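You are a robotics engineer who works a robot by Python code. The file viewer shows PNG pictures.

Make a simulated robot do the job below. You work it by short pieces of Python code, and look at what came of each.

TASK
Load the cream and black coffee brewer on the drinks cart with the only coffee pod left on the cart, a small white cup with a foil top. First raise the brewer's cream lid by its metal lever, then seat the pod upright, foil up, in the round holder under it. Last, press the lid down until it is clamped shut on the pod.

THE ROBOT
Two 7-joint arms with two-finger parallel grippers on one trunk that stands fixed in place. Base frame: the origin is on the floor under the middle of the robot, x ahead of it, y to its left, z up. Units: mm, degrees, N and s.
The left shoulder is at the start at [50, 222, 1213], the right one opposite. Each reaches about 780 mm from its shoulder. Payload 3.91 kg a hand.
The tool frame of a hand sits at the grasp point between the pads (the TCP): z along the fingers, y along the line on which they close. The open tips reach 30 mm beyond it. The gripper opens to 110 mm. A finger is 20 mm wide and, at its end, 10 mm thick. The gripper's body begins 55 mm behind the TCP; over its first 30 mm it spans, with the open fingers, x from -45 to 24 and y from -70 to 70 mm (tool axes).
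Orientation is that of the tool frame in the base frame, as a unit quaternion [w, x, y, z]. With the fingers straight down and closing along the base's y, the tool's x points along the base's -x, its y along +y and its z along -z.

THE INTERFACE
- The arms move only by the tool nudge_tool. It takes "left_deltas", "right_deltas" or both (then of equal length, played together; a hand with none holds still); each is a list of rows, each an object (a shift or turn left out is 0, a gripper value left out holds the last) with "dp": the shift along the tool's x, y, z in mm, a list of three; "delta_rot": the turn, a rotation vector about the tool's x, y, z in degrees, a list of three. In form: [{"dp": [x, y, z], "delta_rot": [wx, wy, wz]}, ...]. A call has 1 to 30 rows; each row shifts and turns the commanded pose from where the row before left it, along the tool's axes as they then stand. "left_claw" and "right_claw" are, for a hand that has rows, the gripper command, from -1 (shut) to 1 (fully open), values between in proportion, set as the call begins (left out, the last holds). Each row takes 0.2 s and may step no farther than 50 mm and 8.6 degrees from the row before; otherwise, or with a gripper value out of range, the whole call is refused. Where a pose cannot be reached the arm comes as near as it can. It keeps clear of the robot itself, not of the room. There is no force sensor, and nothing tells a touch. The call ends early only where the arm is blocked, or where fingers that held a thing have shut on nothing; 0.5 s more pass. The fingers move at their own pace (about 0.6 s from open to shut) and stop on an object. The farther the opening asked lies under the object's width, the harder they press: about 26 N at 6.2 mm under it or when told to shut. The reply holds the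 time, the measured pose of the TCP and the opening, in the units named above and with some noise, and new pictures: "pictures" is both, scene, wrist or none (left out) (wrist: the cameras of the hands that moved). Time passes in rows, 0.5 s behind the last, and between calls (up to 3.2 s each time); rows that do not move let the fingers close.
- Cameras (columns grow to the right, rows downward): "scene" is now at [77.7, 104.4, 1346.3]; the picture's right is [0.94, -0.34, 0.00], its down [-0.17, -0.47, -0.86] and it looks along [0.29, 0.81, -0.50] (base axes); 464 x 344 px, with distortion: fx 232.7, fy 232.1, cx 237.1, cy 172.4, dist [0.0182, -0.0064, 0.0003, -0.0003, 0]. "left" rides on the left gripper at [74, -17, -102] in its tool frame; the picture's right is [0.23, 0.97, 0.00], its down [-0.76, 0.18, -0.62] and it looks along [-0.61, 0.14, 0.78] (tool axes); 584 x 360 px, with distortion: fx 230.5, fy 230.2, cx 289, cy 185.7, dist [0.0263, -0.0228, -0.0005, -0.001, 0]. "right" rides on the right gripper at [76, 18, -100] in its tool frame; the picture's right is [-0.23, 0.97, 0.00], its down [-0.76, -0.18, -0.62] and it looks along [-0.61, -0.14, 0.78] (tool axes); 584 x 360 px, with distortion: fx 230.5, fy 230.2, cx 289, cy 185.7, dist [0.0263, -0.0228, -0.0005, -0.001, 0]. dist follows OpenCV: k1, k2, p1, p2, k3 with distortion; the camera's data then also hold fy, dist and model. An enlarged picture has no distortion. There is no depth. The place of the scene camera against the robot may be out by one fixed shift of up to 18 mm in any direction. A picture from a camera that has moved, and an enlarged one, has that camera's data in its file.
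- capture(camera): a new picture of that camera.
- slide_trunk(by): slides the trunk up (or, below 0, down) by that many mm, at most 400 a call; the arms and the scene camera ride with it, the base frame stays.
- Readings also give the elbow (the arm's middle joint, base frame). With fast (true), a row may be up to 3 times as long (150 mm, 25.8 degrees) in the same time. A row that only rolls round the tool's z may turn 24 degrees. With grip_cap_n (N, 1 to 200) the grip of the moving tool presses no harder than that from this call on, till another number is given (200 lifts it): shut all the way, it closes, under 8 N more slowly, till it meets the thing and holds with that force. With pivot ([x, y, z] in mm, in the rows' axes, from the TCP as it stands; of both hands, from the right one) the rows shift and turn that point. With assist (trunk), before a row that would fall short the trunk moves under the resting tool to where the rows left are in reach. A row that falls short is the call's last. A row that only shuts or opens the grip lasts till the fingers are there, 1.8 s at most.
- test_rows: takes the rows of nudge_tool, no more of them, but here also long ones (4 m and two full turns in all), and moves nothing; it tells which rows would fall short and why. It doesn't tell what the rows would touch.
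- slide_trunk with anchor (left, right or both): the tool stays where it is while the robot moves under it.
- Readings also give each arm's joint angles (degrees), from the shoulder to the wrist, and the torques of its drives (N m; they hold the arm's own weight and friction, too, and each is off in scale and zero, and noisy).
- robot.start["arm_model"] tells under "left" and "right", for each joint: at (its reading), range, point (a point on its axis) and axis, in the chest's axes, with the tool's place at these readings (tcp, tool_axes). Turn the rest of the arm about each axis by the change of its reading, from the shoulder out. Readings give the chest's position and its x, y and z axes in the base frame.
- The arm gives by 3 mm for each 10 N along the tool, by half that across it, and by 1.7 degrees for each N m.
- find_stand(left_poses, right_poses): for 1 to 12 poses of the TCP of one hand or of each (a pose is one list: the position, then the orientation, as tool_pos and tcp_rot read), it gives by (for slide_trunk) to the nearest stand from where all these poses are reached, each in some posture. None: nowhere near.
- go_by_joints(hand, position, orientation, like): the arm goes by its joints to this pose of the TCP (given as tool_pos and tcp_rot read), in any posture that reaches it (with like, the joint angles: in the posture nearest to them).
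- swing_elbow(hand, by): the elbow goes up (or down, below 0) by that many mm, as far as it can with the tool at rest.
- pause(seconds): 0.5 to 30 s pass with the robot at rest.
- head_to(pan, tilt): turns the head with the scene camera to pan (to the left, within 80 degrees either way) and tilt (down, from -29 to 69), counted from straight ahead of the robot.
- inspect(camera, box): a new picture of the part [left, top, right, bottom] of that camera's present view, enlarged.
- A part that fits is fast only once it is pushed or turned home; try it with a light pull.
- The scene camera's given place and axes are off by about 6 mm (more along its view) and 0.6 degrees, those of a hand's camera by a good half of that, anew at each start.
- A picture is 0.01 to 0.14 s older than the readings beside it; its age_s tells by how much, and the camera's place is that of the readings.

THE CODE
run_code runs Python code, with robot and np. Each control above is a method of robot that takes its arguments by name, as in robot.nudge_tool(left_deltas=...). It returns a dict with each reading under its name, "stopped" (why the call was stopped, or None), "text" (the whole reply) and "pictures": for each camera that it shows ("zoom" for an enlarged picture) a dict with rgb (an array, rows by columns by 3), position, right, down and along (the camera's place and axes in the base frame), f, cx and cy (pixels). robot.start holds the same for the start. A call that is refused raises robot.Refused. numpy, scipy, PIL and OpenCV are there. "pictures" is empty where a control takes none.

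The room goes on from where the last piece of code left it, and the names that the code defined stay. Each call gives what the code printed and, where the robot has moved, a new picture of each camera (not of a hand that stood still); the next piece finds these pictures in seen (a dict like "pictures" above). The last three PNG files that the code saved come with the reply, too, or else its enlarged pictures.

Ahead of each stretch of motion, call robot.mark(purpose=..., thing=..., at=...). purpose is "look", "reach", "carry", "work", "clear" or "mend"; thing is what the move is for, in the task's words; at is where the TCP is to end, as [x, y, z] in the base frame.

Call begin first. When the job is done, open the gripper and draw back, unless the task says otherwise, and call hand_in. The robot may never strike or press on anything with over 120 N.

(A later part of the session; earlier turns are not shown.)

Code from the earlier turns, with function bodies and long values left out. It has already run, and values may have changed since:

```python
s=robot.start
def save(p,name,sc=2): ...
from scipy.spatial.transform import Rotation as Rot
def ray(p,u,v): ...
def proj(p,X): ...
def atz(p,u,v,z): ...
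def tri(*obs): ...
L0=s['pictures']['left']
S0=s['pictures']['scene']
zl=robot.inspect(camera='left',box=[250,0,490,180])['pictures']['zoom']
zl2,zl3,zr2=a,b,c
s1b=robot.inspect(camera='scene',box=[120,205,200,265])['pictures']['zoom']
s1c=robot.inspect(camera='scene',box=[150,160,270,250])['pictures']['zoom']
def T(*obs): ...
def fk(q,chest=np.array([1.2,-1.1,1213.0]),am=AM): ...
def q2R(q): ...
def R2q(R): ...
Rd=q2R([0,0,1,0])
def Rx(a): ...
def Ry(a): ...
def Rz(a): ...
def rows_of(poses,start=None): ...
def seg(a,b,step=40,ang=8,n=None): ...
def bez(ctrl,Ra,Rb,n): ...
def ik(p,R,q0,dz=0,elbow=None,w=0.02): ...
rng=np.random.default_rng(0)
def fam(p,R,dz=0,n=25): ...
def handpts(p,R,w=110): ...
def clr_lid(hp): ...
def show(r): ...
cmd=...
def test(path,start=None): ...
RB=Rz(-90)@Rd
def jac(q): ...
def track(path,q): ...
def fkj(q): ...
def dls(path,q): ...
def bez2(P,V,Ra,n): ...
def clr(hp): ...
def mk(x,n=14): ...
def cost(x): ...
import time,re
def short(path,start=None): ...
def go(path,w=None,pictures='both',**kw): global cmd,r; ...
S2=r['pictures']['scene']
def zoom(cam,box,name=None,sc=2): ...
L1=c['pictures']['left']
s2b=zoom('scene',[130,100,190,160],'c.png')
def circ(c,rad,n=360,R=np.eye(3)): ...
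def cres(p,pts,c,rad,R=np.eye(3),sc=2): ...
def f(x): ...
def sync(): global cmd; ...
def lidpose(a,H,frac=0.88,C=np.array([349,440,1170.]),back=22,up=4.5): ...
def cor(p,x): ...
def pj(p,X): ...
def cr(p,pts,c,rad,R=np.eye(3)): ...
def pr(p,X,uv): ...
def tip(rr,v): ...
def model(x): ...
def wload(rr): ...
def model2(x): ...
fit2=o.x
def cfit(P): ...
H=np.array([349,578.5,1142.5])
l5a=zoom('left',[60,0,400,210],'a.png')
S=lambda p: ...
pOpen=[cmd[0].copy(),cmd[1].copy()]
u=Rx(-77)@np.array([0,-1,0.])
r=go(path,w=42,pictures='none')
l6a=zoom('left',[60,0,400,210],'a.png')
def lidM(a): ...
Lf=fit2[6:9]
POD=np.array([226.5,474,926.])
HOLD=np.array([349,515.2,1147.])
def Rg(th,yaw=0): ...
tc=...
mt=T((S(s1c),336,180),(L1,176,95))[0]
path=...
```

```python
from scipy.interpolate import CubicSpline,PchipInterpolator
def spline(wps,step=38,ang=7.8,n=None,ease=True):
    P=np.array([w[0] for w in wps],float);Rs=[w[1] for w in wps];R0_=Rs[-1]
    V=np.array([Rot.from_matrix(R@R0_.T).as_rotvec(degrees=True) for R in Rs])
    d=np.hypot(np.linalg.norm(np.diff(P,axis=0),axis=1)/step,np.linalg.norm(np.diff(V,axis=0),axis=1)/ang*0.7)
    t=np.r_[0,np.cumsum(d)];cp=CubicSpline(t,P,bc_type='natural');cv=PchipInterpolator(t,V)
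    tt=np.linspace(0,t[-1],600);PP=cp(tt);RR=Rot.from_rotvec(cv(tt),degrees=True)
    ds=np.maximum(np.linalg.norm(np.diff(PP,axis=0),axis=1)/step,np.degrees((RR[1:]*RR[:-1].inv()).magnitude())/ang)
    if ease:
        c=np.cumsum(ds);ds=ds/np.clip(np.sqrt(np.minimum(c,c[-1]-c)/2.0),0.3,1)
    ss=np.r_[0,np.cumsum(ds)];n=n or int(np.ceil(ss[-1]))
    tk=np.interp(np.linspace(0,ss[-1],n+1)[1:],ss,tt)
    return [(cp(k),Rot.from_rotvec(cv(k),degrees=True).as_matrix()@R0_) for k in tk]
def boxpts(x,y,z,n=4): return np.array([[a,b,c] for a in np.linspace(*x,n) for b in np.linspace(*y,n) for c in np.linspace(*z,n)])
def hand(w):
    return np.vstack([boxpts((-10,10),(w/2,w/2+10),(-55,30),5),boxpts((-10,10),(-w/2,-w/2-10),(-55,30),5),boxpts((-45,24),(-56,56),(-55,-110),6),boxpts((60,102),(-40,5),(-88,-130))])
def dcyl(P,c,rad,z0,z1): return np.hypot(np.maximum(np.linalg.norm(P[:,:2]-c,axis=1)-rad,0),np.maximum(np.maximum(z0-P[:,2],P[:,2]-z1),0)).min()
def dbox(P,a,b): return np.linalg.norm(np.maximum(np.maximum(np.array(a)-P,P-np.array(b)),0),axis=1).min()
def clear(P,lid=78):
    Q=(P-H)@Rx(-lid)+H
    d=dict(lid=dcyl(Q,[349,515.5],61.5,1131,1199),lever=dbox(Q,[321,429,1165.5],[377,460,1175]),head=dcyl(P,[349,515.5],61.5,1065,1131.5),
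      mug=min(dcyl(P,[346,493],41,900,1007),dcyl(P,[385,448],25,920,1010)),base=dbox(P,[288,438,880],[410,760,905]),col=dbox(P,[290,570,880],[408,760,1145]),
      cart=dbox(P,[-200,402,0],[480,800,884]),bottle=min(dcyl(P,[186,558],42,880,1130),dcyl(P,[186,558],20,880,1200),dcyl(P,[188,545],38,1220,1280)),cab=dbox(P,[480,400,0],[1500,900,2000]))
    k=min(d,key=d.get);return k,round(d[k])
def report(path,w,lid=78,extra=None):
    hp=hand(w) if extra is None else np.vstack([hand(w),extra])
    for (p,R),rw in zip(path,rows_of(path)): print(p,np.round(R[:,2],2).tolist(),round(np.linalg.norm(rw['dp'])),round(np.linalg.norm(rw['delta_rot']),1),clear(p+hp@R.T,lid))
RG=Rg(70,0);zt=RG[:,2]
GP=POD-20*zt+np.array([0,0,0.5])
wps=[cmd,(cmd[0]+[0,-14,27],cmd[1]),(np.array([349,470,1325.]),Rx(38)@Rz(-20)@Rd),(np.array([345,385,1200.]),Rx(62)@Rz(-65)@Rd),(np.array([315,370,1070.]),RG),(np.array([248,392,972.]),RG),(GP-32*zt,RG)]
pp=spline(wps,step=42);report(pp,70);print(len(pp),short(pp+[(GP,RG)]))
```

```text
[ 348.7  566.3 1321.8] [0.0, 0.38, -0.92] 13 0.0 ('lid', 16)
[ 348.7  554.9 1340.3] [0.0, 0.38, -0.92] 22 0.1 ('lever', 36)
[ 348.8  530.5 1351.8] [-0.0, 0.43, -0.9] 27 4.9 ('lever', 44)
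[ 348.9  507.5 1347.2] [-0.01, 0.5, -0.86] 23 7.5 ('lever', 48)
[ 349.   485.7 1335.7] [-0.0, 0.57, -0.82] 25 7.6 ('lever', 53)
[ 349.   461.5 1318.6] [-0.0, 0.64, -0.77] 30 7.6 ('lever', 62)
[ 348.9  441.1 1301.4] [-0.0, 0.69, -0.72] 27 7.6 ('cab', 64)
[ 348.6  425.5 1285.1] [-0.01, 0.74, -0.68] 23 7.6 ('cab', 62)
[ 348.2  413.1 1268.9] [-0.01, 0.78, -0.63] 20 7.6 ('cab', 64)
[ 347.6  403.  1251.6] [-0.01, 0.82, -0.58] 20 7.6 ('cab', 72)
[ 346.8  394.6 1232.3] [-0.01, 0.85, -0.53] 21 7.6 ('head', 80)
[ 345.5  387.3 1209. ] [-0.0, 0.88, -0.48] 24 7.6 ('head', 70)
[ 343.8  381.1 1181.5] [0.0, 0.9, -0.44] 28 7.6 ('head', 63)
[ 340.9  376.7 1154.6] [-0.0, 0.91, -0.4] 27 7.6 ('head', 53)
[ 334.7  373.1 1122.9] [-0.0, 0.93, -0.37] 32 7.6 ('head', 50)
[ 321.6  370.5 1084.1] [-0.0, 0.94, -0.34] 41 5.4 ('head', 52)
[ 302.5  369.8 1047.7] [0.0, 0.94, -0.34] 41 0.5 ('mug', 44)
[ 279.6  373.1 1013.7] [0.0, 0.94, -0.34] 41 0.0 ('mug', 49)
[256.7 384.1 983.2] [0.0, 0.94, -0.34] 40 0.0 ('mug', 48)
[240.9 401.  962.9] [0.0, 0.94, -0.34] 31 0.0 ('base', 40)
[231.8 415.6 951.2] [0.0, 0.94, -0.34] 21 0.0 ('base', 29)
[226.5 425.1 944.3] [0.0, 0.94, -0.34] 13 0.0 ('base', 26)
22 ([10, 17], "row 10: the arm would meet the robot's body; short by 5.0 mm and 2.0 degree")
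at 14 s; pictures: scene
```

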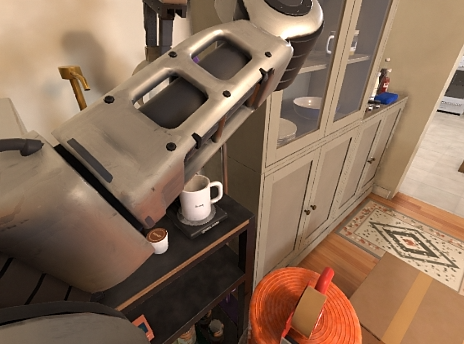

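```python
def mk2(x):
    return spline([cmd,(cmd[0]+[0,-14,25],Rx(1)@cmd[1]),(np.array([349,470,1318.])+x[0:3],Rx(42+x[3])@Rz(-22+x[4])@Rd),(np.array([345,398,1200.])+x[5:8],Rx(66+x[8])@Rz(-62+x[9])@Rd),(np.array([315,380,1070.])+x[10:13],Rx(72+x[13])@Rz(-88)@Rd),(np.array([248,395,972.]),RG),(GP-32*zt,RG)],step=42)
res=[];t0=time.time()
for i in range(50):
    x=np.zeros(14) if i==0 else rng.normal(0,1,14)*np.array([6,6,6,4,4,10,6,10,4,5,10,5,10,3])
    pp=mk2(x);c=min(clear(p+hand(70)@R.T)[1] for p,R in pp[1:])
    if c<24: continue
    f,why=short(pp+[(GP,RG)]);res.append((len(f),x,c));print(i,np.round(x).astype(int).tolist(),len(pp),c,f,why[-30:])
    if time.time()-t0>80: break
```

```text
0 [0, 0, 0, 0, 0, 0, 0, 0, 0, 0, 0, 0, 0, 0] 22 26 [16] short by 12.0 mm and 2.0 degre
1 [1, 12, 8, 0, -6, 14, 9, -11, 3, -4, -8, -8, 9, 1] 22 26 [15] short by 12.0 mm and 3.0 degre
3 [0, 3, 3, 1, -4, 4, 5, -5, 8, -1, -6, 1, -3, -4] 22 26 [] 
4 [0, 10, 12, -2, 4, 1, 2, 13, 3, 1, -9, -6, -1, 1] 22 26 [] 
5 [3, 5, 6, -10, 4, -10, 7, 3, 3, -3, 3, -9, 11, -1] 22 26 [15] short by 11.0 mm and 2.0 degre
6 [-16, 6, 10, -4, 5, -7, -14, -4, 1, 1, 1, 1, 2, -1] 22 26 [15] short by 17.0 mm and 4.0 degre
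7 [-4, -2, -2, -1, -4, -5, 0, 3, 0, -1, 5, 4, 7, -5] 22 26 [16] short by 39.0 mm and 5.0 degre
8 [-3, 4, 3, 3, 1, -9, 7, -14, 4, 0, -15, -2, 12, -2] 22 26 [] 
9 [-7, -2, -5, -5, 2, 8, -3, 5, -2, 0, 1, 7, 5, -3] 22 26 [15] short by 6.0 mm and 1.0 degree
10 [3, -1, -3, -3, 0, -1, -2, -14, -7, 1, 2, 11, -2, 3] 22 26 [10, 17] short by 14.0 mm and 5.0 degre
11 [7, 0, 0, -2, 7, -15, 0, 14, 0, -3, 2, 3, 6, 1] 22 26 [] 
12 [5, 6, -7, -2, 3, 5, 1, 7, 4, -4, -12, -6, 19, -3] 22 26 [] 
13 [-1, -1, 6, -7, 0, 12, 7, 4, -1, 9, -17, 5, 5, 2] 22 26 [10] short by 16.0 mm and 6.0 degre
14 [2, 1, 6, -5, -5, 2, 0, 2, 6, -3, 8, 2, 24, -4] 23 26 [16] short by 11.0 mm and 2.0 degre
15 [-3, -3, 8, -3, 7, 16, 5, 4, -6, 1, -14, -2, 2, -1] 22 26 [] 
16 [6, -1, -9, -4, -5, -3, 7, 5, 1, -6, 24, 0, 24, -3] 22 26 [] 
17 [-3, 16, -6, 2, -1, -8, 13, -10, 4, 6, -10, -9, -18, -2] 22 26 [] 
18 [1, 2, -1, 0, 4, 8, 2, -6, 3, 1, -7, -3, 12, 6] 22 26 [16] short by 23.0 mm and 4.0 degre
19 [-3, -12, 4, -4, 3, -4, 13, 1, 4, -6, -28, 1, 3, 2] 22 26 [] 
20 [-3, -8, -10, 2, 3, -9, -3, -7, -8, 1, 8, -1, -14, -1] 22 26 [] 
21 [8, 13, 2, -3, -8, -15, -1, 2, 1, -1, -15, -8, 1, -2] 22 26 [15] short by 10.0 mm and 2.0 degre
22 [8, -9, 10, -3, 1, 2, -2, -20, -2, 8, -13, -9, -2, -1] 21 26 [] 
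23 [-8, -5, -3, -2, 1, 7, 2, 3, 7, 5, -29, -2, -16, -2] 22 26 [] 
24 [5, -1, -3, 5, -6, -1, 3, 0, -5, 0, 8, 2, 3, 1] 22 26 [16] short by 17.0 mm and 2.0 degre
25 [1, -7, -2, 2, -12, 8, 2, -11, -3, -1, 4, -2, 12, 1] 22 26 [] 
26 [-5, -3, 1, 3, 3, -1, 1, 0, 3, -5, 6, -9, 5, 1] 22 26 [] 
27 [0, -13, 9, 4, 0, 5, -6, 5, 6, -6, 27, -2, 8, -2] 23 26 [] 
28 [2, -8, -4, -1, -3, -2, 6, -13, -5, 0, -6, -5, 1, -2] 21 26 [15] short by 37.0 mm and 7.0 degre
29 [2, 0, -1, 0, 4, 13, -1, -10, -6, -11, -12, -4, -1, -6] 22 26 [17] short by 36.0 mm and 2.0 degre
30 [9, 6, 7, -2, 1, -9, 9, -12, -2, 7, 25, 0, -4, -8] 22 26 [17] short by 33.0 mm and 1.0 degre
31 [10, 2, -11, 3, 2, -4, -3, 7, 1, 2, 12, 6, 8, 2] 22 26 [] 
32 [-8, -7, 5, 3, 2, 8, -3, 6, -4, 0, 9, -3, 20, 3] 22 26 [] 
33 [8, -1, -8, -3, 2, -3, 4, 2, -2, 5, 14, -4, 5, 0] 22 26 [] 
34 [2, -1, -8, 6, -4, -9, 4, 2, -3, -3, -2, -2, 6, -3] 22 26 [] 
35 [2, 9, 1, -4, -3, 0, -4, 12, -7, 8, -20, 0, -11, 2] 21 26 [] 
36 [-5, -7, -2, -2, -8, 5, -14, 12, -1, 5, -6, -4, 7, -2] 22 26 [] 
37 [-9, -1, -8, 0, 6, 10, 0, -2, -1, -3, 4, -1, -4, 1] 22 26 [] 
38 [-12, 12, 4, -6, 0, -11, -3, -9, 4, -10, -4, -8, 0, -1] 22 26 [15] short by 9.0 mm and 1.0 degree
39 [-8, 9, 9, -2, 2, -1, 1, 15, -1, 9, -3, 0, 19, 1] 22 26 [] 
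40 [-12, 1, -8, -7, -4, 3, -7, -14, -2, 2, -7, -7, -22, -2] 21 26 [10] short by 17.0 mm and 6.0 degre
41 [5, 6, 5, -1, 1, 13, -5, 4, -7, 3, -5, -6, 8, -3] 21 26 [] 
42 [-5, 9, -6, -3, -3, 8, -11, 13, -1, -2, -9, -1, 15, 1] 22 26 [11] short by 9.0 mm and 3.0 degree
43 [-6, -2, 3, 0, -1, 6, 2, -11, -8, 3, 19, -4, -1, 4] 22 26 [16] short by 17.0 mm and 3.0 degre
44 [10, 0, 7, 3, -2, -20, -5, 4, 2, -3, -9, -8, -17, 0] 22 26 [15] short by 19.0 mm and 3.0 degre
45 [-9, 0, -5, -2, 9, 0, -2, -2, -6, 7, 8, -3, 2, -2] 22 26 [] 
46 [2, -8, 2, 6, 2, -6, 6, 20, 3, 0, -8, 2, 19, -6] 22 26 [16] short by 30.0 mm and 4.0 degre
47 [6, 1, 9, -1, -9, 20, -7, 8, -1, 0, 1, -3, 2, 1] 22 26 [16] short by 19.0 mm and 2.0 degre
48 [5, 1, 2, 5, -4, 1, 3, 10, 0, 0, -3, 6, -3, 2] 22 26 [] 
49 [-1, 0, -7, 0, 0, -15, -4, -5, -6, -6, 15, -5, -9, -4] 22 26 []
at 14 s; pictures: scene
```

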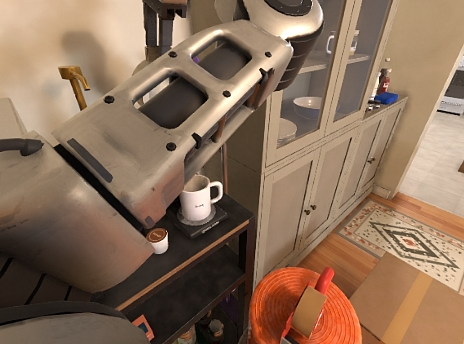

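```python
print('socket',T((zl2,1168,700),(S(s2b),20,228)) if 0 else '', tri((zl,510,229),(S(s2b),10,113)))
o_,d=ray(S(S2),22/2.5,245/2.5);X=o_+d*(790-o_[1])/d[1];print(X,atz(S(S2),75/2.5,385/2.5,X[2]),atz(S(S0),10,160,X[2]),atz(S(S0),155,96,X[2]))
cands=sorted([x for n,x,c in res if n==0],key=lambda x:np.linalg.norm(x))[:9]
for j,x in enumerate(cands):
    print(j,np.round(x).astype(int).tolist(),[short(mk2(x+rng.normal(0,1,14)*np.array([2,2,2,.7,.7,2,2,2,.7,.7,2,2,2,.7]))+[(GP,RG)])[0] for k in range(4)])
```

```text
socket  (array([ 302.9,  777.1, 1097.6]), [3.6, 3.6])
[  91.   790.  1188.3] [  93.   448.1 1188.3] [-109.5  456.8 1188.3] [  87.4  779.2 1188.3]
0 [-5, -3, 1, 3, 3, -1, 1, 0, 3, -5, 6, -9, 5, 1] [[15], [16], [15], []]
1 [0, 3, 3, 1, -4, 4, 5, -5, 8, -1, -6, 1, -3, -4] [[], [17], [], []]
2 [5, 1, 2, 5, -4, 1, 3, 10, 0, 0, -3, 6, -3, 2] [[], [16], [16], []]
3 [2, -1, -8, 6, -4, -9, 4, 2, -3, -3, -2, -2, 6, -3] [[], [], [15], [15]]
4 [-9, -1, -8, 0, 6, 10, 0, -2, -1, -3, 4, -1, -4, 1] [[], [], [], []]
5 [-9, 0, -5, -2, 9, 0, -2, -2, -6, 7, 8, -3, 2, -2] [[], [16], [], []]
6 [8, -1, -8, -3, 2, -3, 4, 2, -2, 5, 14, -4, 5, 0] [[15], [], [], []]
7 [5, 6, 5, -1, 1, 13, -5, 4, -7, 3, -5, -6, 8, -3] [[], [], [], [15]]
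8 [0, 10, 12, -2, 4, 1, 2, 13, 3, 1, -9, -6, -1, 1] [[], [], [], []]
at 14 s; pictures: scene
```

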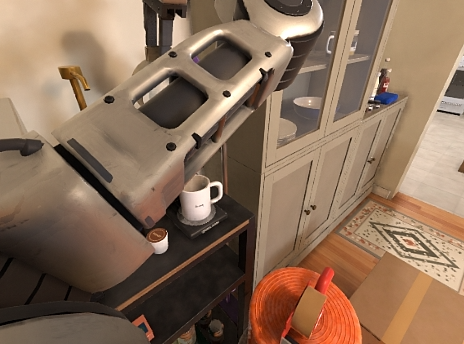

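```python
pp=mk2(cands[4]);report(pp[:4],70);print(short(pp))
robot.mark(purpose='reach',thing='coffee pod',at=GP.tolist())
r=go(pp,w=70,pictures='none');wload(r)
l7a=zoom('left',[170,20,410,200],'a.png')
s7a=zoom('scene',[110,190,230,280],'b.png');r7=r
```

```text
[ 348.8  566.  1321.6] [0.0, 0.39, -0.92] 13 0.4 ('lid', 16)
[ 348.5  553.6 1339.2] [-0.0, 0.41, -0.91] 21 1.1 ('lever', 36)
[ 346.1  529.  1346.3] [-0.01, 0.47, -0.88] 26 5.4 ('lever', 41)
[ 343.   504.7 1336.7] [-0.01, 0.56, -0.83] 26 7.4 ('lever', 42)
([], '')
stopped None
clock 18.9
left_tool_pos [229.5, 423.1, 943.0]
left_tcp_rot [-0.405, 0.577, 0.581, 0.407]
left_gripper_width 69.6
left_joint angles [-23.0, -3.0, 6.6, 132.3, 111.1, 90.0, 69.9]
left_joint torques [1.66, 1.06, -0.41, 5.6, -1.0, -0.22, -0.04]
left_elbow [-43.8, 211.7, 931.2]
chest position [-0.4, -0.4, 1213.0]
err [ 3.  -2.  -1.3] [ 0.1 -0.3  0.2]
wrist extra torque [-0.18, 0.08, -0.04] -> force by tip (N) [-0.7  0.2  0.6]
at 19 s; pictures: scene, left, a.png, b.png
```

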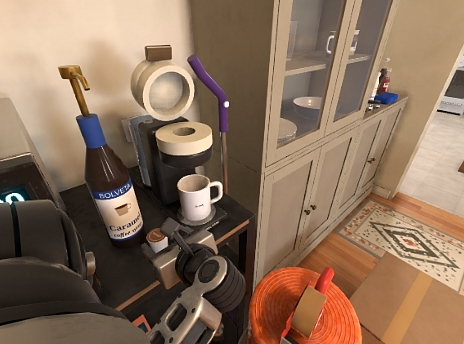

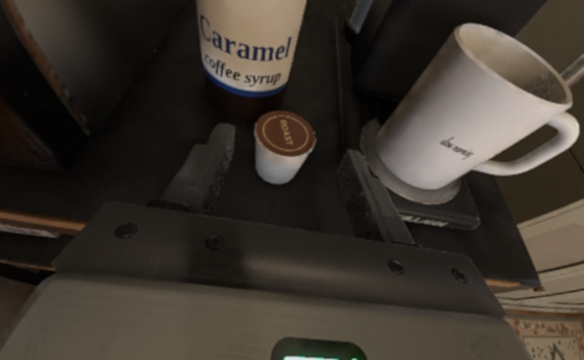

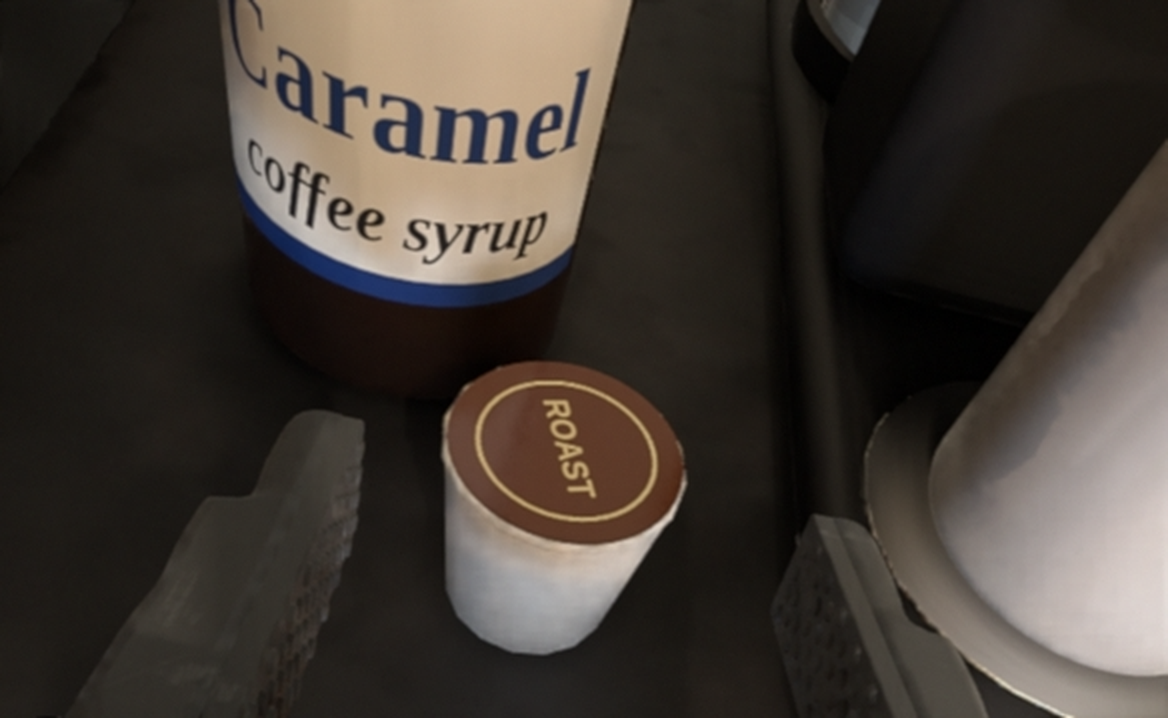

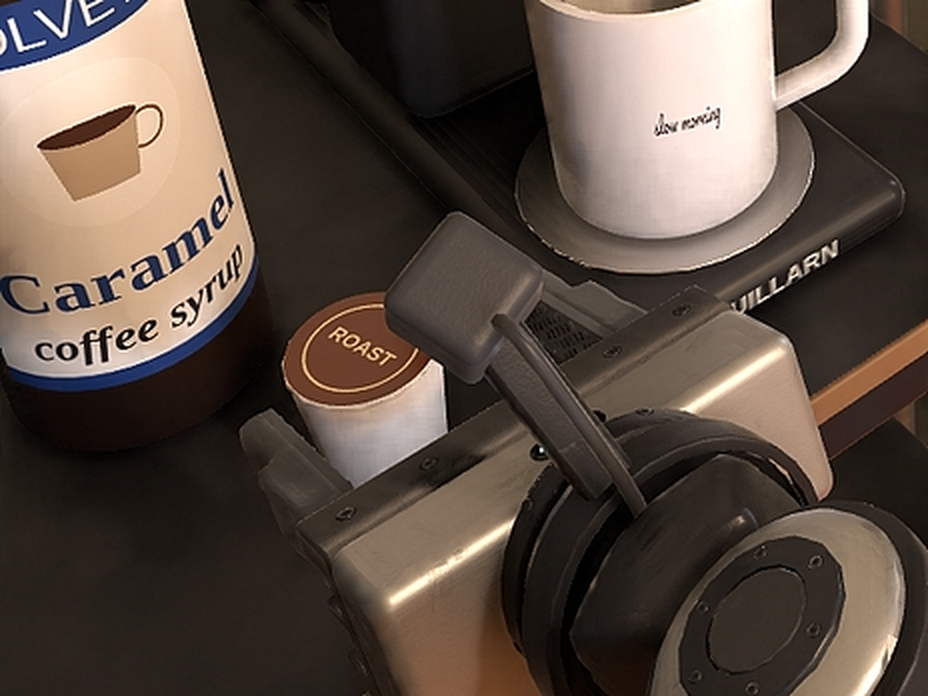

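```python
rimL7=[(442,432),(462,387),(540,360),(620,385),(675,440),(686,482),(655,527),(590,546),(510,524),(458,478)]
ringL7=[(477,440),(500,396),(550,382),(610,400),(655,465),(635,505),(585,520),(520,500)]
for z in (922,926,930,934):
    print(z,cfit(np.array([atz(l7a,u/2,v/2,z) for u,v in rimL7])),cfit(np.array([atz(l7a,u/2,v/2,z) for u,v in ringL7])),
      '|L0',cfit(np.array([atz(zl3,u/2,v/2,z) for u,v in [(358,60),(385,143),(450,177),(520,143),(560,45)]])),
      '|S',cfit(np.array([atz(S(s1b),u/2,v/2,z) for u,v in [(340,370),(355,402),(395,413),(465,393),(514,330),(498,296),(458,285),(390,303)]])))
print(T((zl3,460,50),(l7a,565,448)),T((zl3,460,50),(l7a,565,448),(S(s1b),427,347)))
for h in (40,44,48):print(h,cfit(np.array([atz(l7a,u/2,v/2,926-h) for u,v in [(446,590),(457,618),(482,641),(513,654),(548,655),(578,644),(597,623)]])))
for v in ([10,-35,30],[10,-45,30],[10,35,30]): print(v,pj(l7a,tip(r7,v)),pj(S(s7a),tip(r7,v)))
print([pj(S(s7a),tip(r7,v)) for v in([24,-53,-58],[24,53,-58])])
```

```text
922 (array([225.7, 478.1]), np.float64(22.8)) (array([226. , 478.1]), np.float64(16.9)) |L0 (array([225.2, 474.9]), np.float64(16.5)) |S (array([229. , 477.5]), np.float64(16.6))
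926 (array([225.2, 474.1]), np.float64(22.1)) (array([225.5, 474.2]), np.float64(16.4)) |L0 (array([225.2, 474.5]), np.float64(16.4)) |S (array([227.9, 473.6]), np.float64(16.4))
930 (array([224.7, 470.1]), np.float64(21.3)) (array([225. , 470.2]), np.float64(15.8)) |L0 (array([225.3, 474.1]), np.float64(16.2)) |S (array([226.7, 469.7]), np.float64(16.2))
934 (array([224.2, 466.2]), np.float64(20.6)) (array([224.5, 466.2]), np.float64(15.3)) |L0 (array([225.3, 473.7]), np.float64(16.1)) |S (array([225.5, 465.8]), np.float64(16.1))
(array([225. , 474.7, 925.2]), [0.0, 0.0]) (array([225.9, 474.1, 926. ]), [1.1, 1.0, 2.0])
40 (array([225. , 470.9]), np.float64(17.2))
44 (array([225.3, 473.8]), np.float64(17.6))
48 (array([225.7, 476.7]), np.float64(18.0))
[10, -35, 30] [[377.7 424.2]] [[268.6 407.6]]
[10, -45, 30] [[310.2 410. ]] [[232.6 427.2]]
[10, 35, 30] [[814.3 516.3]] [[498.5 282.3]]
[array([[301.2, 522.4]]), array([[690.6, 293. ]])]
at 19 s; pictures: none, as the robot has not moved
```

```python
sync();POD=np.array([225.2,474.3,926.]);GP=POD-19*zt+np.array([0,0,0.5])
path=[(cmd[0]+(GP-cmd[0])*k,RG) for k in (0.3,0.65,0.9,1)]
print(GP,short(path))
robot.mark(purpose='reach',thing='coffee pod',at=GP.tolist())
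r=go(path,w=60,pictures='none')
e=np.array(r['left_tool_pos'])-GP
if abs(e[0])<3.5 and abs(e[2])<2.2 and abs(e[1])<4:
    r=go([tuple(cmd)],w=0,pictures='none',grip_cap_n=9)
l8a=zoom('left',[170,60,410,240],'a.png')
s8a=zoom('scene',[110,190,230,280],'b.png');r8=r
```

```text
[225.2 456.4 933. ] ([], '')
stopped None
clock 20.2
left_tool_pos [224.4, 456.1, 934.8]
left_tcp_rot [-0.404, 0.58, 0.581, 0.403]
left_gripper_width 60.2
left_joint angles [-23.5, -0.5, 13.0, 130.8, 117.5, 86.7, 69.8]
left_joint torques [0.93, 1.83, 0.15, 5.71, -0.92, -0.32, 0.03]
left_elbow [-51.4, 222.6, 932.9]
chest position [-0.4, -0.4, 1213.0]
err [-0.8 -0.3  1.8] [-0.4  0.   0.1]
stopped None
clock 21.8
left_tool_pos [224.4, 456.2, 934.8]
left_tcp_rot [-0.403, 0.58, 0.581, 0.404]
left_gripper_width 44.6
left_joint angles [-23.5, -0.5, 13.0, 130.8, 117.5, 86.7, 69.8]
left_joint torques [1.27, 1.78, 0.18, 5.67, -0.91, -0.3, 0.0]
left_elbow [-51.4, 222.6, 932.9]
chest position [-0.4, -0.4, 1213.0]
err [-0.8 -0.2  1.8] [-0.4 -0.1  0. ]
at 22 s; pictures: scene, left, a.png, b.png
```

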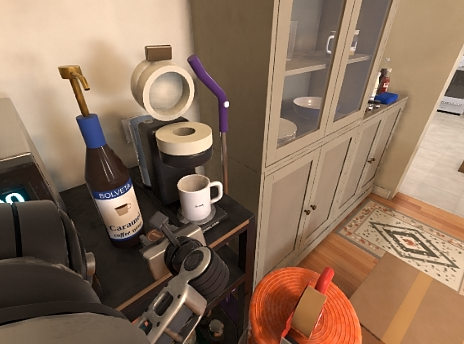

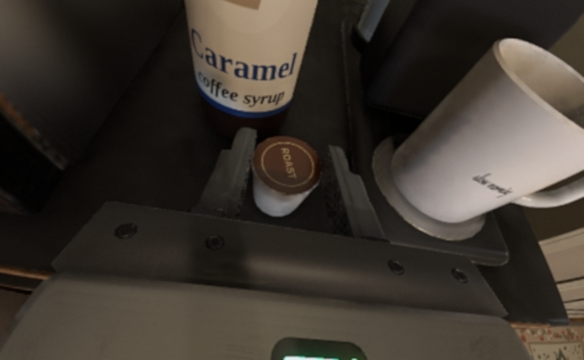

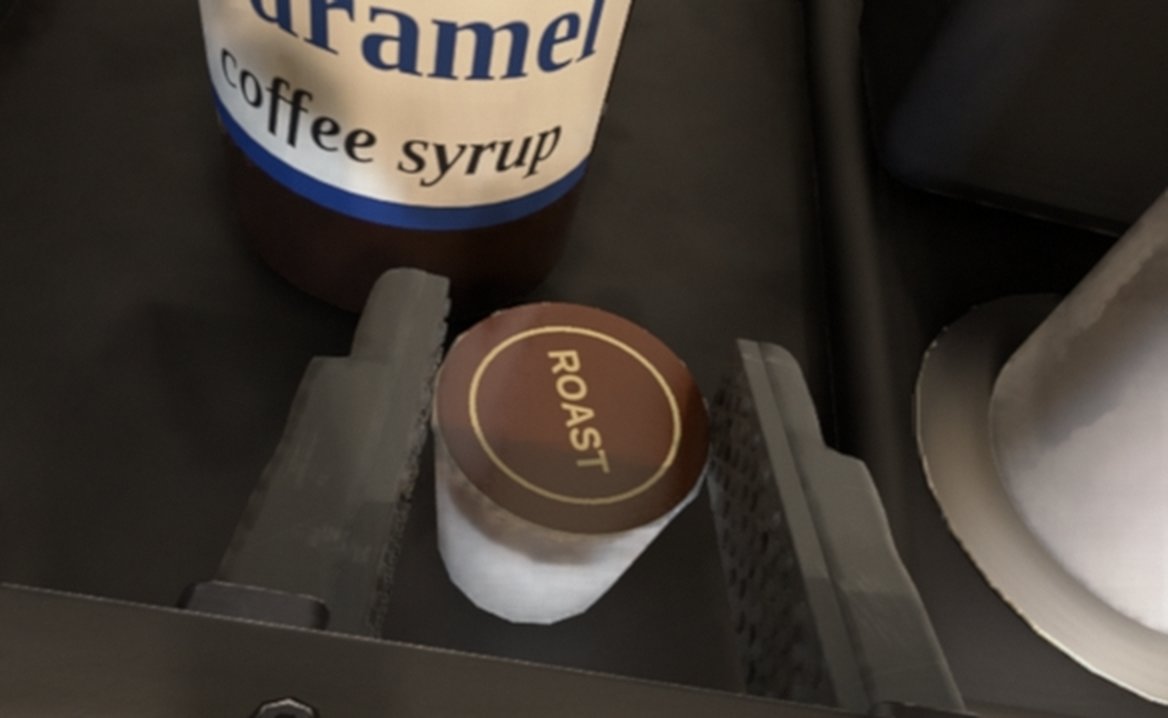

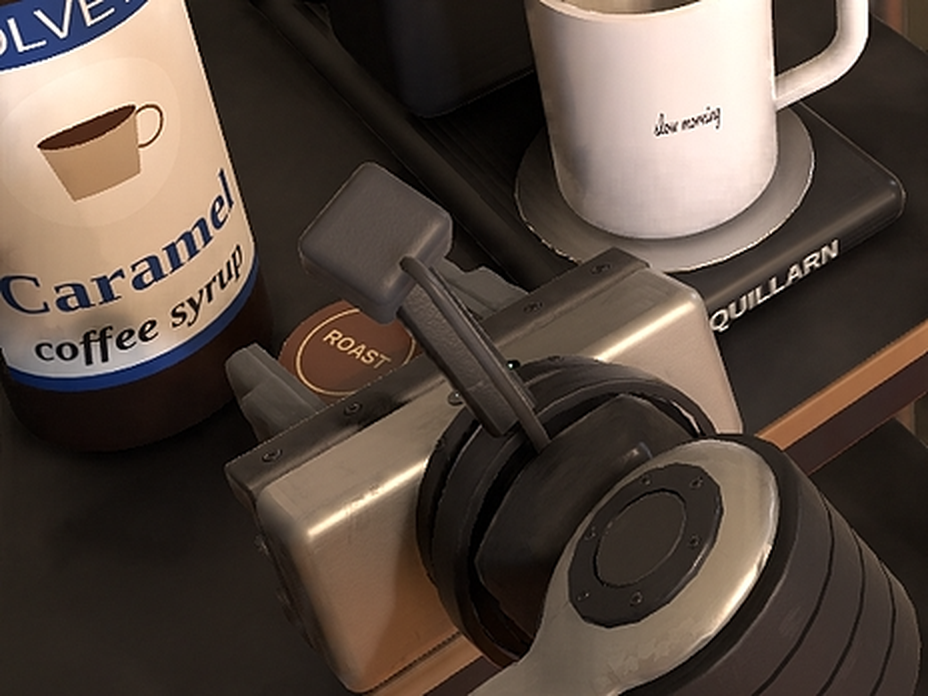

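```python
ringL8=[(471,400),(497,349),(555,328),(630,351),(679,430),(650,485),(595,501),(510,470)]
c2,_=cfit(np.array([atz(l8a,u/2,v/2,926) for u,v in ringL8]));print(c2,_)
print(cfit(np.array([atz(l8a,u/2,v/2,881.6) for u,v in [(438,548),(449,582),(477,606),(514,622),(551,623),(583,612),(603,590)]])))
sync();podT=cmd[1].T@(np.r_[c2,926]-cmd[0]);upT=cmd[1].T@np.array([0,0,1.]);print(podT)
RC=cmd[1].copy()
podpts=(np.vstack([circ([0,0,0],22.3,16),circ([0,0,-44.5],17.7,16)]))@RC+podT
HC=np.array([349,515.2,1131.5])
above=HC+[0,0,44.5+10]-RC@podT
def mk3(x):
    return spline([cmd,(cmd[0]+[4,-10,28],RC),(np.array([275,400,1030.])+x[0:3],RC),(np.array([325,390,1130.])+x[3:6],RC),(np.array([345,425,1205.])+x[6:9],RC),(above+[0,-14,12],RC),(above,RC)],step=38)
pc=mk3(np.zeros(9));report(pc,44,extra=podpts);down=[(above-[0,0,d],RC) for d in (20,38)]
print(short(pc+down))
for i in range(8):
    x=rng.normal(0,1,9)*[5,3,5,5,3,5,2,3,2];print(np.round(x),short(mk3(x)+down))
```

```text
[224.1 474.2] 16.3
(array([223.8, 474.4]), np.float64(17.8))
[-2.  -0.3 19.9]
[225.5 452.7 945.9] [0.0, 0.94, -0.35] 12 0.0 ('cart', 9)
[228.6 445.9 963.4] [0.0, 0.94, -0.35] 19 0.0 ('cart', 26)
[238.6 432.6 985.6] [0.0, 0.94, -0.35] 28 0.0 ('mug', 40)
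[ 257.3  413.9 1009.4] [0.0, 0.94, -0.35] 36 0.0 ('mug', 33)
[ 278.4  397.8 1034.4] [0.0, 0.94, -0.35] 37 0.0 ('mug', 39)
[ 297.5  389.1 1064.3] [0.0, 0.94, -0.35] 37 0.0 ('head', 35)
[ 313.2  387.3 1097.4] [0.0, 0.94, -0.35] 37 0.0 ('head', 32)
[ 325.5  390.2 1131.7] [0.0, 0.94, -0.35] 37 0.0 ('head', 26)
[ 335.3  397.4 1166.2] [0.0, 0.94, -0.35] 37 0.0 ('head', 22)
[ 343.   414.9 1197.1] [0.0, 0.94, -0.35] 36 0.0 ('head', 13)
[ 347.4  445.7 1212.5] [0.0, 0.94, -0.35] 35 0.0 ('head', 28)
[ 349.   472.7 1211.4] [0.0, 0.94, -0.35] 27 0.0 ('head', 27)
[ 349.3  488.8 1202.7] [0.0, 0.94, -0.35] 18 0.0 ('head', 18)
[ 349.3  497.2 1194.8] [0.0, 0.94, -0.35] 12 0.0 ('head', 10)
([], '')
[ 2.  0.  6.  3.  0. -2. -3. -1.  4.] ([], '')
[-2. -2. -1. -1. -2.  3.  1.  4.  1.] ([], '')
[ 1. -6.  1. -3.  3.  0. -2. -2. -2.] ([], '')
[-3.  1.  6.  3.  2.  4. -1.  4. -3.] ([], '')
[  1.  -2. -10.   8.  -6.   3.   4.  -1.  -0.] ([], '')
[ -9.  -1.   7.  -3.  -3. -12.   3.   1.  -1.] ([], '')
[ 5. -2. -2. 11. -3.  1.  0.  0.  0.] ([], '')
[-7. -0. -1. -3. -3. -5. -2.  1.  0.] ([], '')
at 22 s; pictures: scene
```

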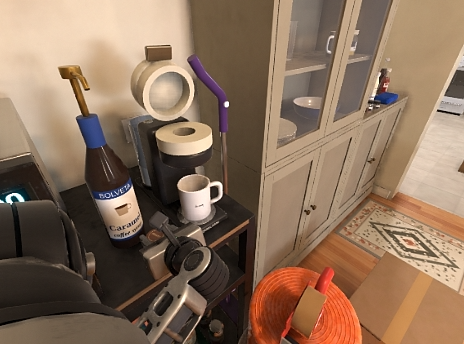

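```python
pc=mk3(np.array([0,0,0,0,-2,0,0,-7,6.]));print([clear(p+np.vstack([hand(44),podpts])@R.T) for p,R in pc]);f=short(pc+down);print(f)
if not f[0]:
    robot.mark(purpose='carry',thing='coffee pod, to the round holder',at=(above-[0,0,38]).tolist())
    r=go(pc,pictures='none')
    l9a=zoom('left',[170,80,410,260],'a.png')
    s9a=zoom('scene',[130,80,250,170],'b.png');r9=r
```

```text
[('cart', 9), ('cart', 27), ('mug', 39), ('mug', 33), ('mug', 40), ('head', 35), ('head', 32), ('head', 28), ('head', 25), ('head', 22), ('head', 33), ('head', 28), ('head', 18), ('head', 10)]
([], '')
stopped None
clock 25.1
left_tool_pos [350.9, 496.5, 1195.4]
left_tcp_rot [-0.404, 0.58, 0.581, 0.403]
left_gripper_width 44.4
left_joint angles [40.8, 0.5, 20.3, 122.0, 106.8, 92.9, 14.7]
left_joint torques [10.27, 1.95, -2.44, 2.65, -0.18, -0.92, -0.06]
left_elbow [262.3, 230.2, 1001.5]
chest position [-0.4, -0.4, 1213.3]
err [ 1.6 -0.7  0.6] [-0.   0.1  0.1]
at 25 s; pictures: scene, left, a.png, b.png
```

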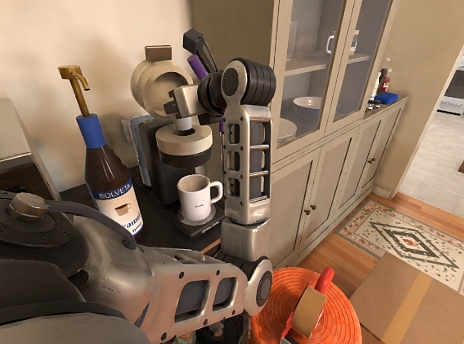

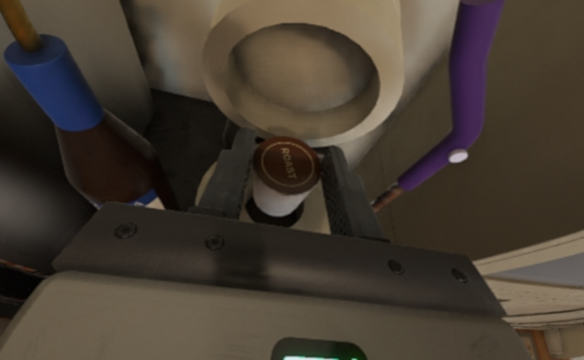

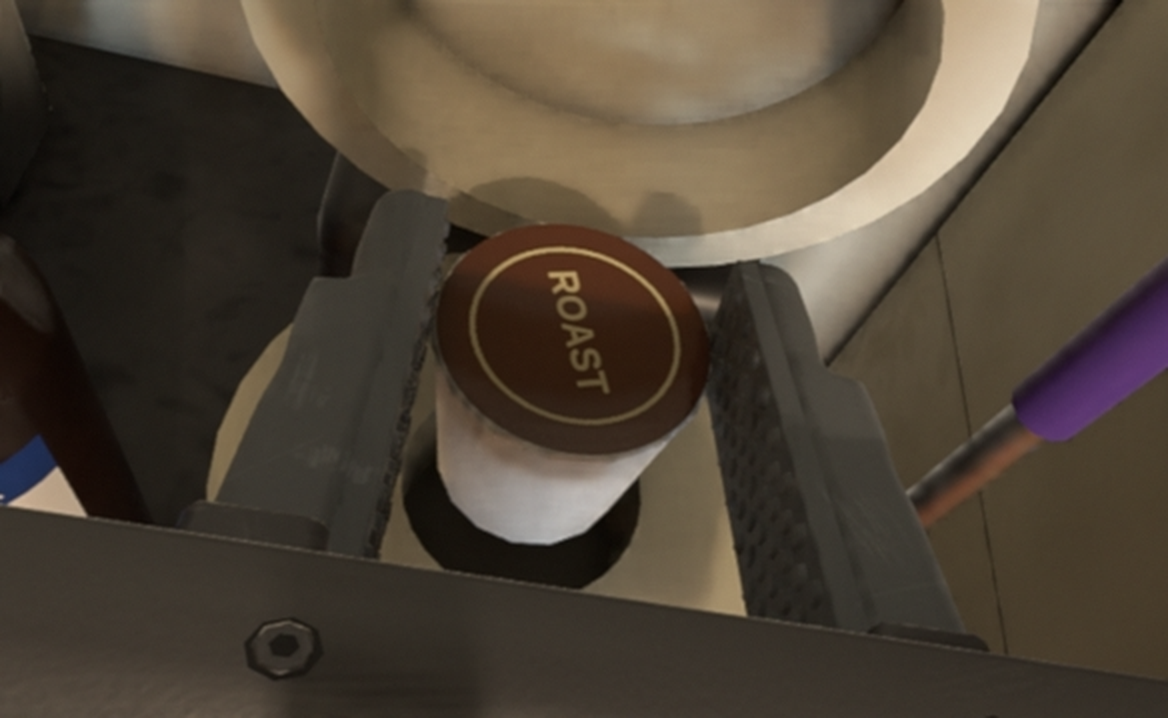

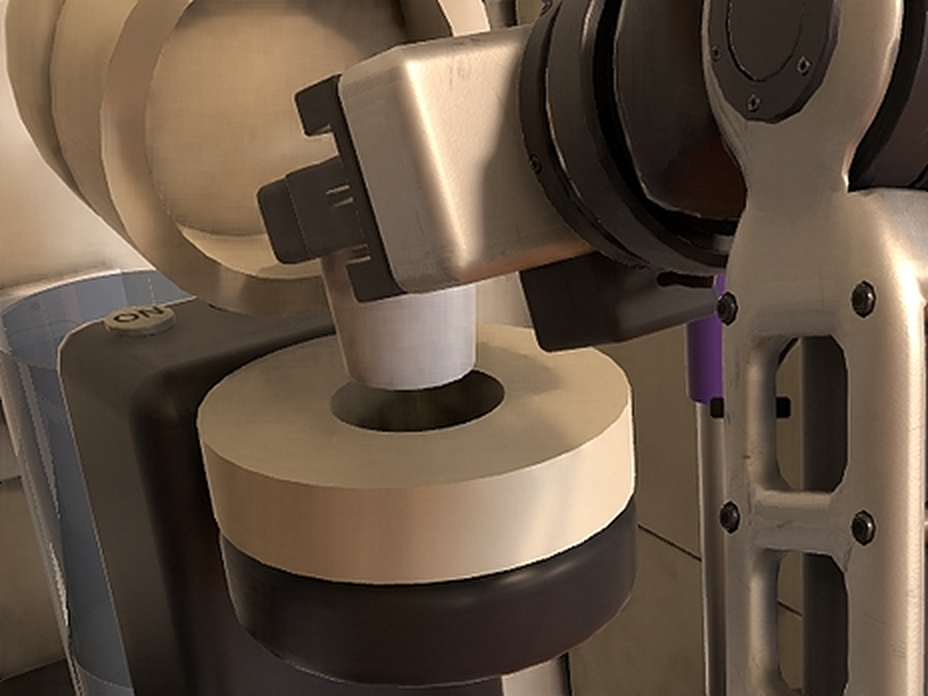

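```python
sync();top=cmd[0]+cmd[1]@podT;print('top',top)
zb_=top[2]-44.4
print('L hole',cfit(np.array([atz(l9a,u/2,v/2,1131.5) for u,v in [(428,421),(409,455),(402,490),(414,535),(441,567),(582,588),(622,558),(639,520),(640,485)]])))
print('L pod',cfit(np.array([atz(l9a,u/2,v/2,zb_) for u,v in [(438,469),(449,503),(477,528),(514,543),(551,544),(583,533),(603,511)]])))
print('S hole',cfit(np.array([atz(S(s9a),u/2,v/2,1131.5) for u,v in [(349,382),(330,403),(352,425),(410,432),(470,422),(504,395),(480,371)]])))
print('S pod',cfit(np.array([atz(S(s9a),u/2,v/2,zb_) for u,v in [(349,372),(360,384),(385,389),(415,390),(445,385),(467,376),(475,362)]])))
print('lowest finger',tip(r9,[-10,25,30]))
```

```text
top [ 350.6  514.5 1186.6]
L hole (array([348.7, 515.8]), np.float64(24.5))
L pod (array([347.6, 515.7]), np.float64(17.6))
S hole (array([348.7, 515.3]), np.float64(24.7))
S pod (array([346.3, 512.3]), np.float64(17.4))
lowest finger [ 375.8  521.2 1175.6]
at 25 s; pictures: none, as the robot has not moved
```

```python
def pose_now():
    p=robot.capture(camera='left')['pictures']['left']
    Rc=np.c_[p['right'],p['down'],p['along']];Rt=np.c_[tc['right'],tc['down'],tc['along']]
    R=Rot.from_matrix(Rc@Rt.T).as_matrix()
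    return p['position']-R@camT,R
camT=q2R(s['left_tcp_rot']).T@(L0['position']-np.array(s['left_tool_pos']));print(camT,q2R(r8['left_tcp_rot']).T@(l8a['position']-np.array(r8['left_tool_pos'])),q2R(r9['left_tcp_rot']).T@(l9a['position']-np.array(r9['left_tool_pos'])))
for i in range(3):
    p,R=pose_now();print(p,p+R@podT,Rot.from_matrix(R@RC.T).as_rotvec(degrees=True))
```

```text
[  73.9  -15.5 -102. ] [  74.6  -17.6 -101.2] [ 73.9 -20.3 -98.6]
[ 346.1  499.7 1194.2] [ 345.8  517.8 1185.4] [0.  0.1 0.1]
[ 346.1  499.7 1194.2] [ 345.8  517.8 1185.4] [0.  0.1 0.1]
[ 346.1  499.7 1194.2] [ 345.8  517.8 1185.4] [0.  0.1 0.1]
at 25 s; pictures: none, as the robot has not moved
```

```python
p0=cmd[0].copy()
path=[(p0+[1.0,-0.2,-d],cmd[1]) for d in (5,13,22,29,34,37)]
print(short(path))
robot.mark(purpose='carry',thing='coffee pod, into the round holder',at=[349,498,1157.5])
r=go(path,pictures='none');wload(r)
l10a=zoom('left',[170,80,410,260],'a.png')
s10a=zoom('scene',[130,80,250,170],'b.png');r10=r
print(l10a['position']-l9a['position'])
```

```text
([], '')
stopped None
clock 26.6
left_tool_pos [349.4, 496.0, 1157.8]
left_tcp_rot [-0.404, 0.58, 0.58, 0.405]
left_gripper_width 44.4
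left_joint angles [34.3, -1.7, 21.6, 122.9, 107.8, 90.1, 20.2]
left_joint torques [9.13, 1.76, -2.35, 2.82, -0.31, -0.9, 0.03]
left_elbow [234.2, 220.2, 977.5]
chest position [-0.4, -0.4, 1213.3]
err [-2.5 -0.3 -0.6] [ 0.2 -0.1 -0.2]
wrist extra torque [-0.01, -0.08, 0.03] -> force by tip (N) [0.1 0.1 0.4]
[  1.6  -2.1 -36.4]
at 27 s; pictures: scene, left, a.png, b.png
```

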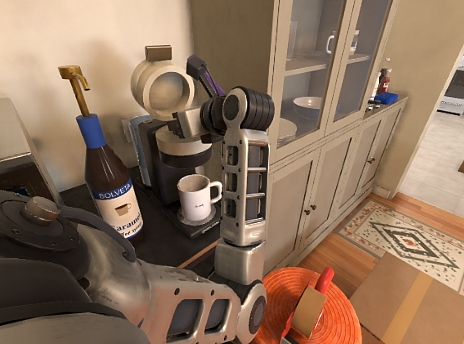

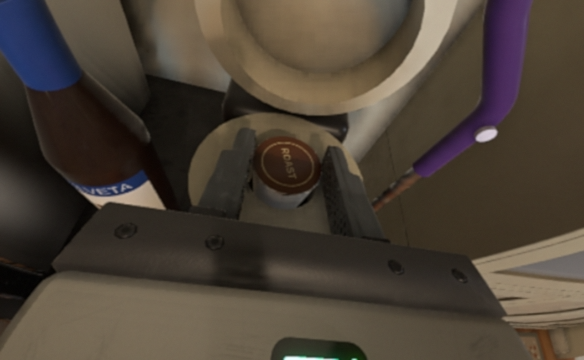

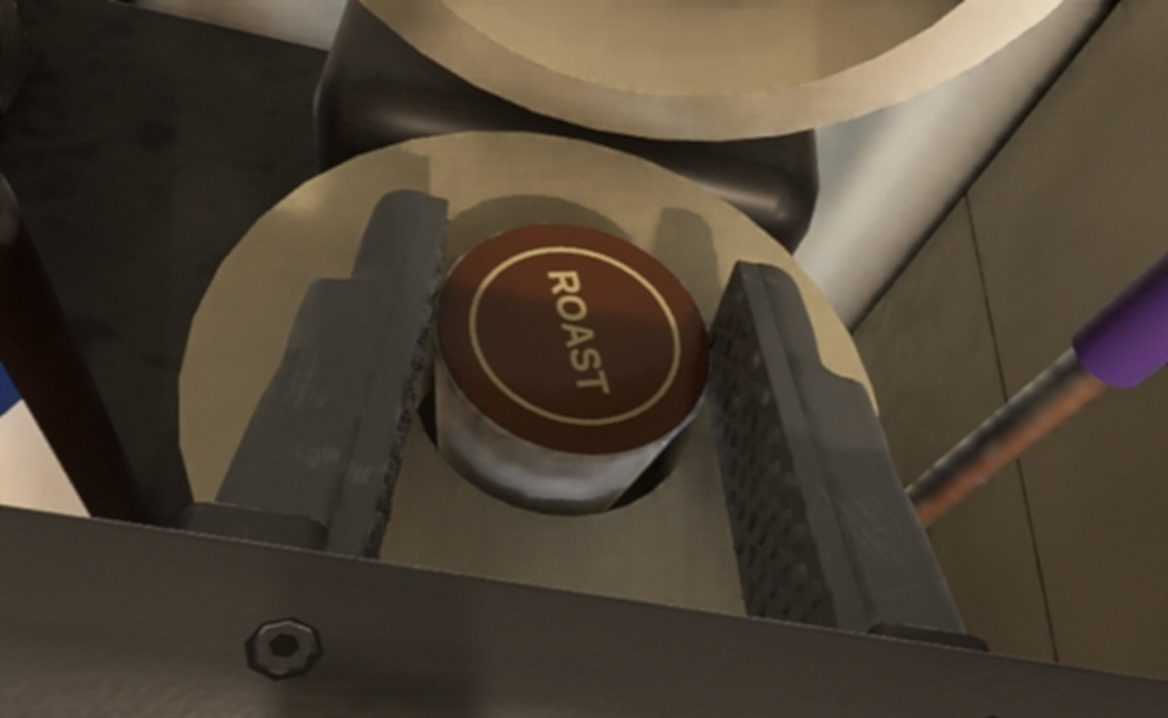

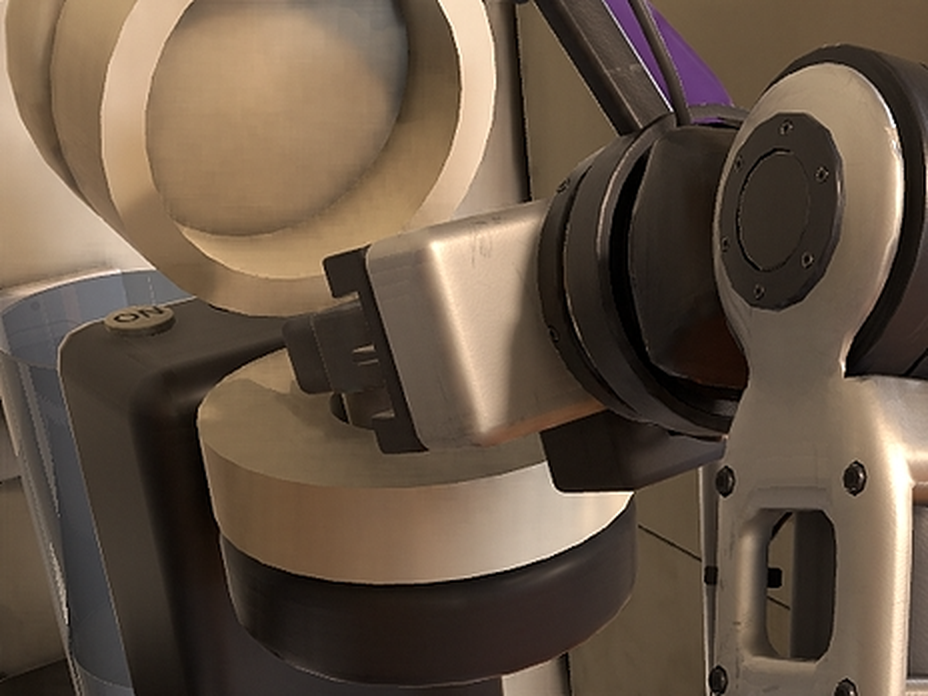

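```python
sync()
pl,Rl=lidpose(78,H,back=23,up=0);print(pl,pOpen[0])
def mk4(x):
    return spline([cmd,(cmd[0]+[0,-10,32],cmd[1]),(np.array([349,475,1265.])+x[:3],Rx(50+x[3])@Rz(-52+x[4])@Rd),(np.array([349,508,1325.]),Rx(30)@Rz(-14)@Rd),(pl+[0,-22,32],Rl),(pl+[0,-6,15],Rl),(pl,Rl)],step=38,ang=8.2)
pu=mk4(np.zeros(5));report(pu,58)
cl=[lidpose(a,H,back=23,up=-4.5) for a in (70,60,50,40,30,20,10,0)]
print(short(pu+cl))
for i in range(5): print(short(mk4(rng.normal(0,2,5))+cl))
```

```text
[ 349.   568.2 1305.1] [ 349.2  569.5 1307.8]
[ 349.4  492.4 1169.2] [0.0, 0.94, -0.35] 12 0.0 ('head', 18)
[ 349.4  486.6 1187.8] [0.0, 0.94, -0.35] 19 0.0 ('head', 37)
[ 349.4  479.  1214.4] [-0.0, 0.93, -0.37] 28 3.3 ('lid', 39)
[ 349.3  475.1 1231.5] [-0.01, 0.9, -0.43] 18 7.8 ('lid', 37)
[ 349.2  473.6 1241.9] [-0.02, 0.87, -0.49] 11 8.0 ('lid', 34)
[ 349.1  473.2 1250. ] [-0.01, 0.84, -0.54] 8 8.0 ('lid', 31)
[ 349.1  473.7 1257.3] [-0.01, 0.8, -0.6] 7 8.0 ('lid', 28)
[ 349.   475.1 1265.6] [0.0, 0.76, -0.65] 8 8.0 ('lid', 27)
[ 349.   477.7 1275.2] [-0.0, 0.72, -0.69] 10 8.0 ('lid', 27)
[ 349.   481.4 1285.1] [-0.0, 0.68, -0.74] 11 8.0 ('lid', 28)
[ 349.   486.7 1295.7] [-0.0, 0.63, -0.78] 12 8.0 ('lid', 32)
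[ 349.   494.  1307.4] [-0.0, 0.57, -0.82] 14 8.0 ('lever', 29)
[ 349.   504.3 1320.7] [-0.0, 0.52, -0.86] 17 8.0 ('lever', 27)
[ 349.   516.8 1333.9] [-0.0, 0.46, -0.89] 18 8.0 ('lever', 30)
[ 349.   531.1 1341. ] [-0.0, 0.39, -0.92] 16 7.8 ('lever', 30)
[ 349.   553.4 1331.4] [0.0, 0.36, -0.93] 24 3.0 ('lever', 22)
[ 349.   564.2 1316.1] [0.0, 0.36, -0.93] 19 0.0 ('lid', 12)
[ 349.   568.2 1305.1] [0.0, 0.36, -0.93] 12 0.0 ('lid', 1)
([], '')
([], '')
([], '')
([], '')
([], '')
([], '')
at 27 s; pictures: scene
```

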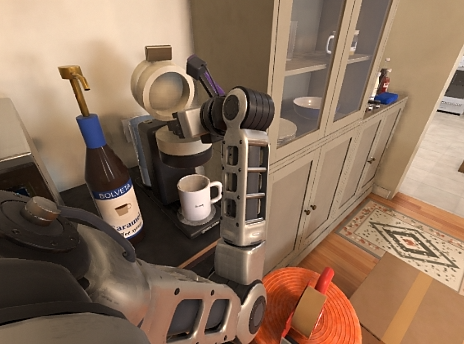

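```python
pl,Rl=lidpose(78,H,back=25,up=0)
pu=mk4(np.zeros(5))
p0=cmd[0].copy()
path=[(p0+[0,0.5,-1.5],cmd[1])]*4+pu[:3]
robot.mark(purpose='clear',thing='coffee pod, seated in the holder',at=path[-1][0].tolist())
r=go(path,w=60,pictures='none',grip_cap_n=200)
l11a=zoom('left',[170,80,410,260],'a.png')
s11a=zoom('scene',[130,80,250,170],'b.png');r11=r
s11b=zoom('scene',[110,35,230,125],'c.png')
for a in (76,78,80): print(a,pj(S(s11b),lidM(a)(Lf)))
```

```text
stopped None
clock 28.5
left_tool_pos [350.4, 479.4, 1210.4]
left_tcp_rot [-0.388, 0.571, 0.6, 0.404]
left_gripper_width 60.6
left_joint angles [44.7, -1.1, 17.7, 122.0, 102.8, 95.9, 14.6]
left_joint torques [10.08, 1.17, -2.46, 1.84, -0.25, -0.86, 0.03]
left_elbow [273.4, 221.3, 1018.2]
chest position [-0.5, -0.3, 1213.5]
err [ 1.   0.4 -4. ] [-0.1  0.3 -0.2]
76 [[303.4 103.8]]
78 [[294.3 101.4]]
80 [[285.3  99.8]]
at 28 s; pictures: scene, left, a.png, b.png, c.png
```

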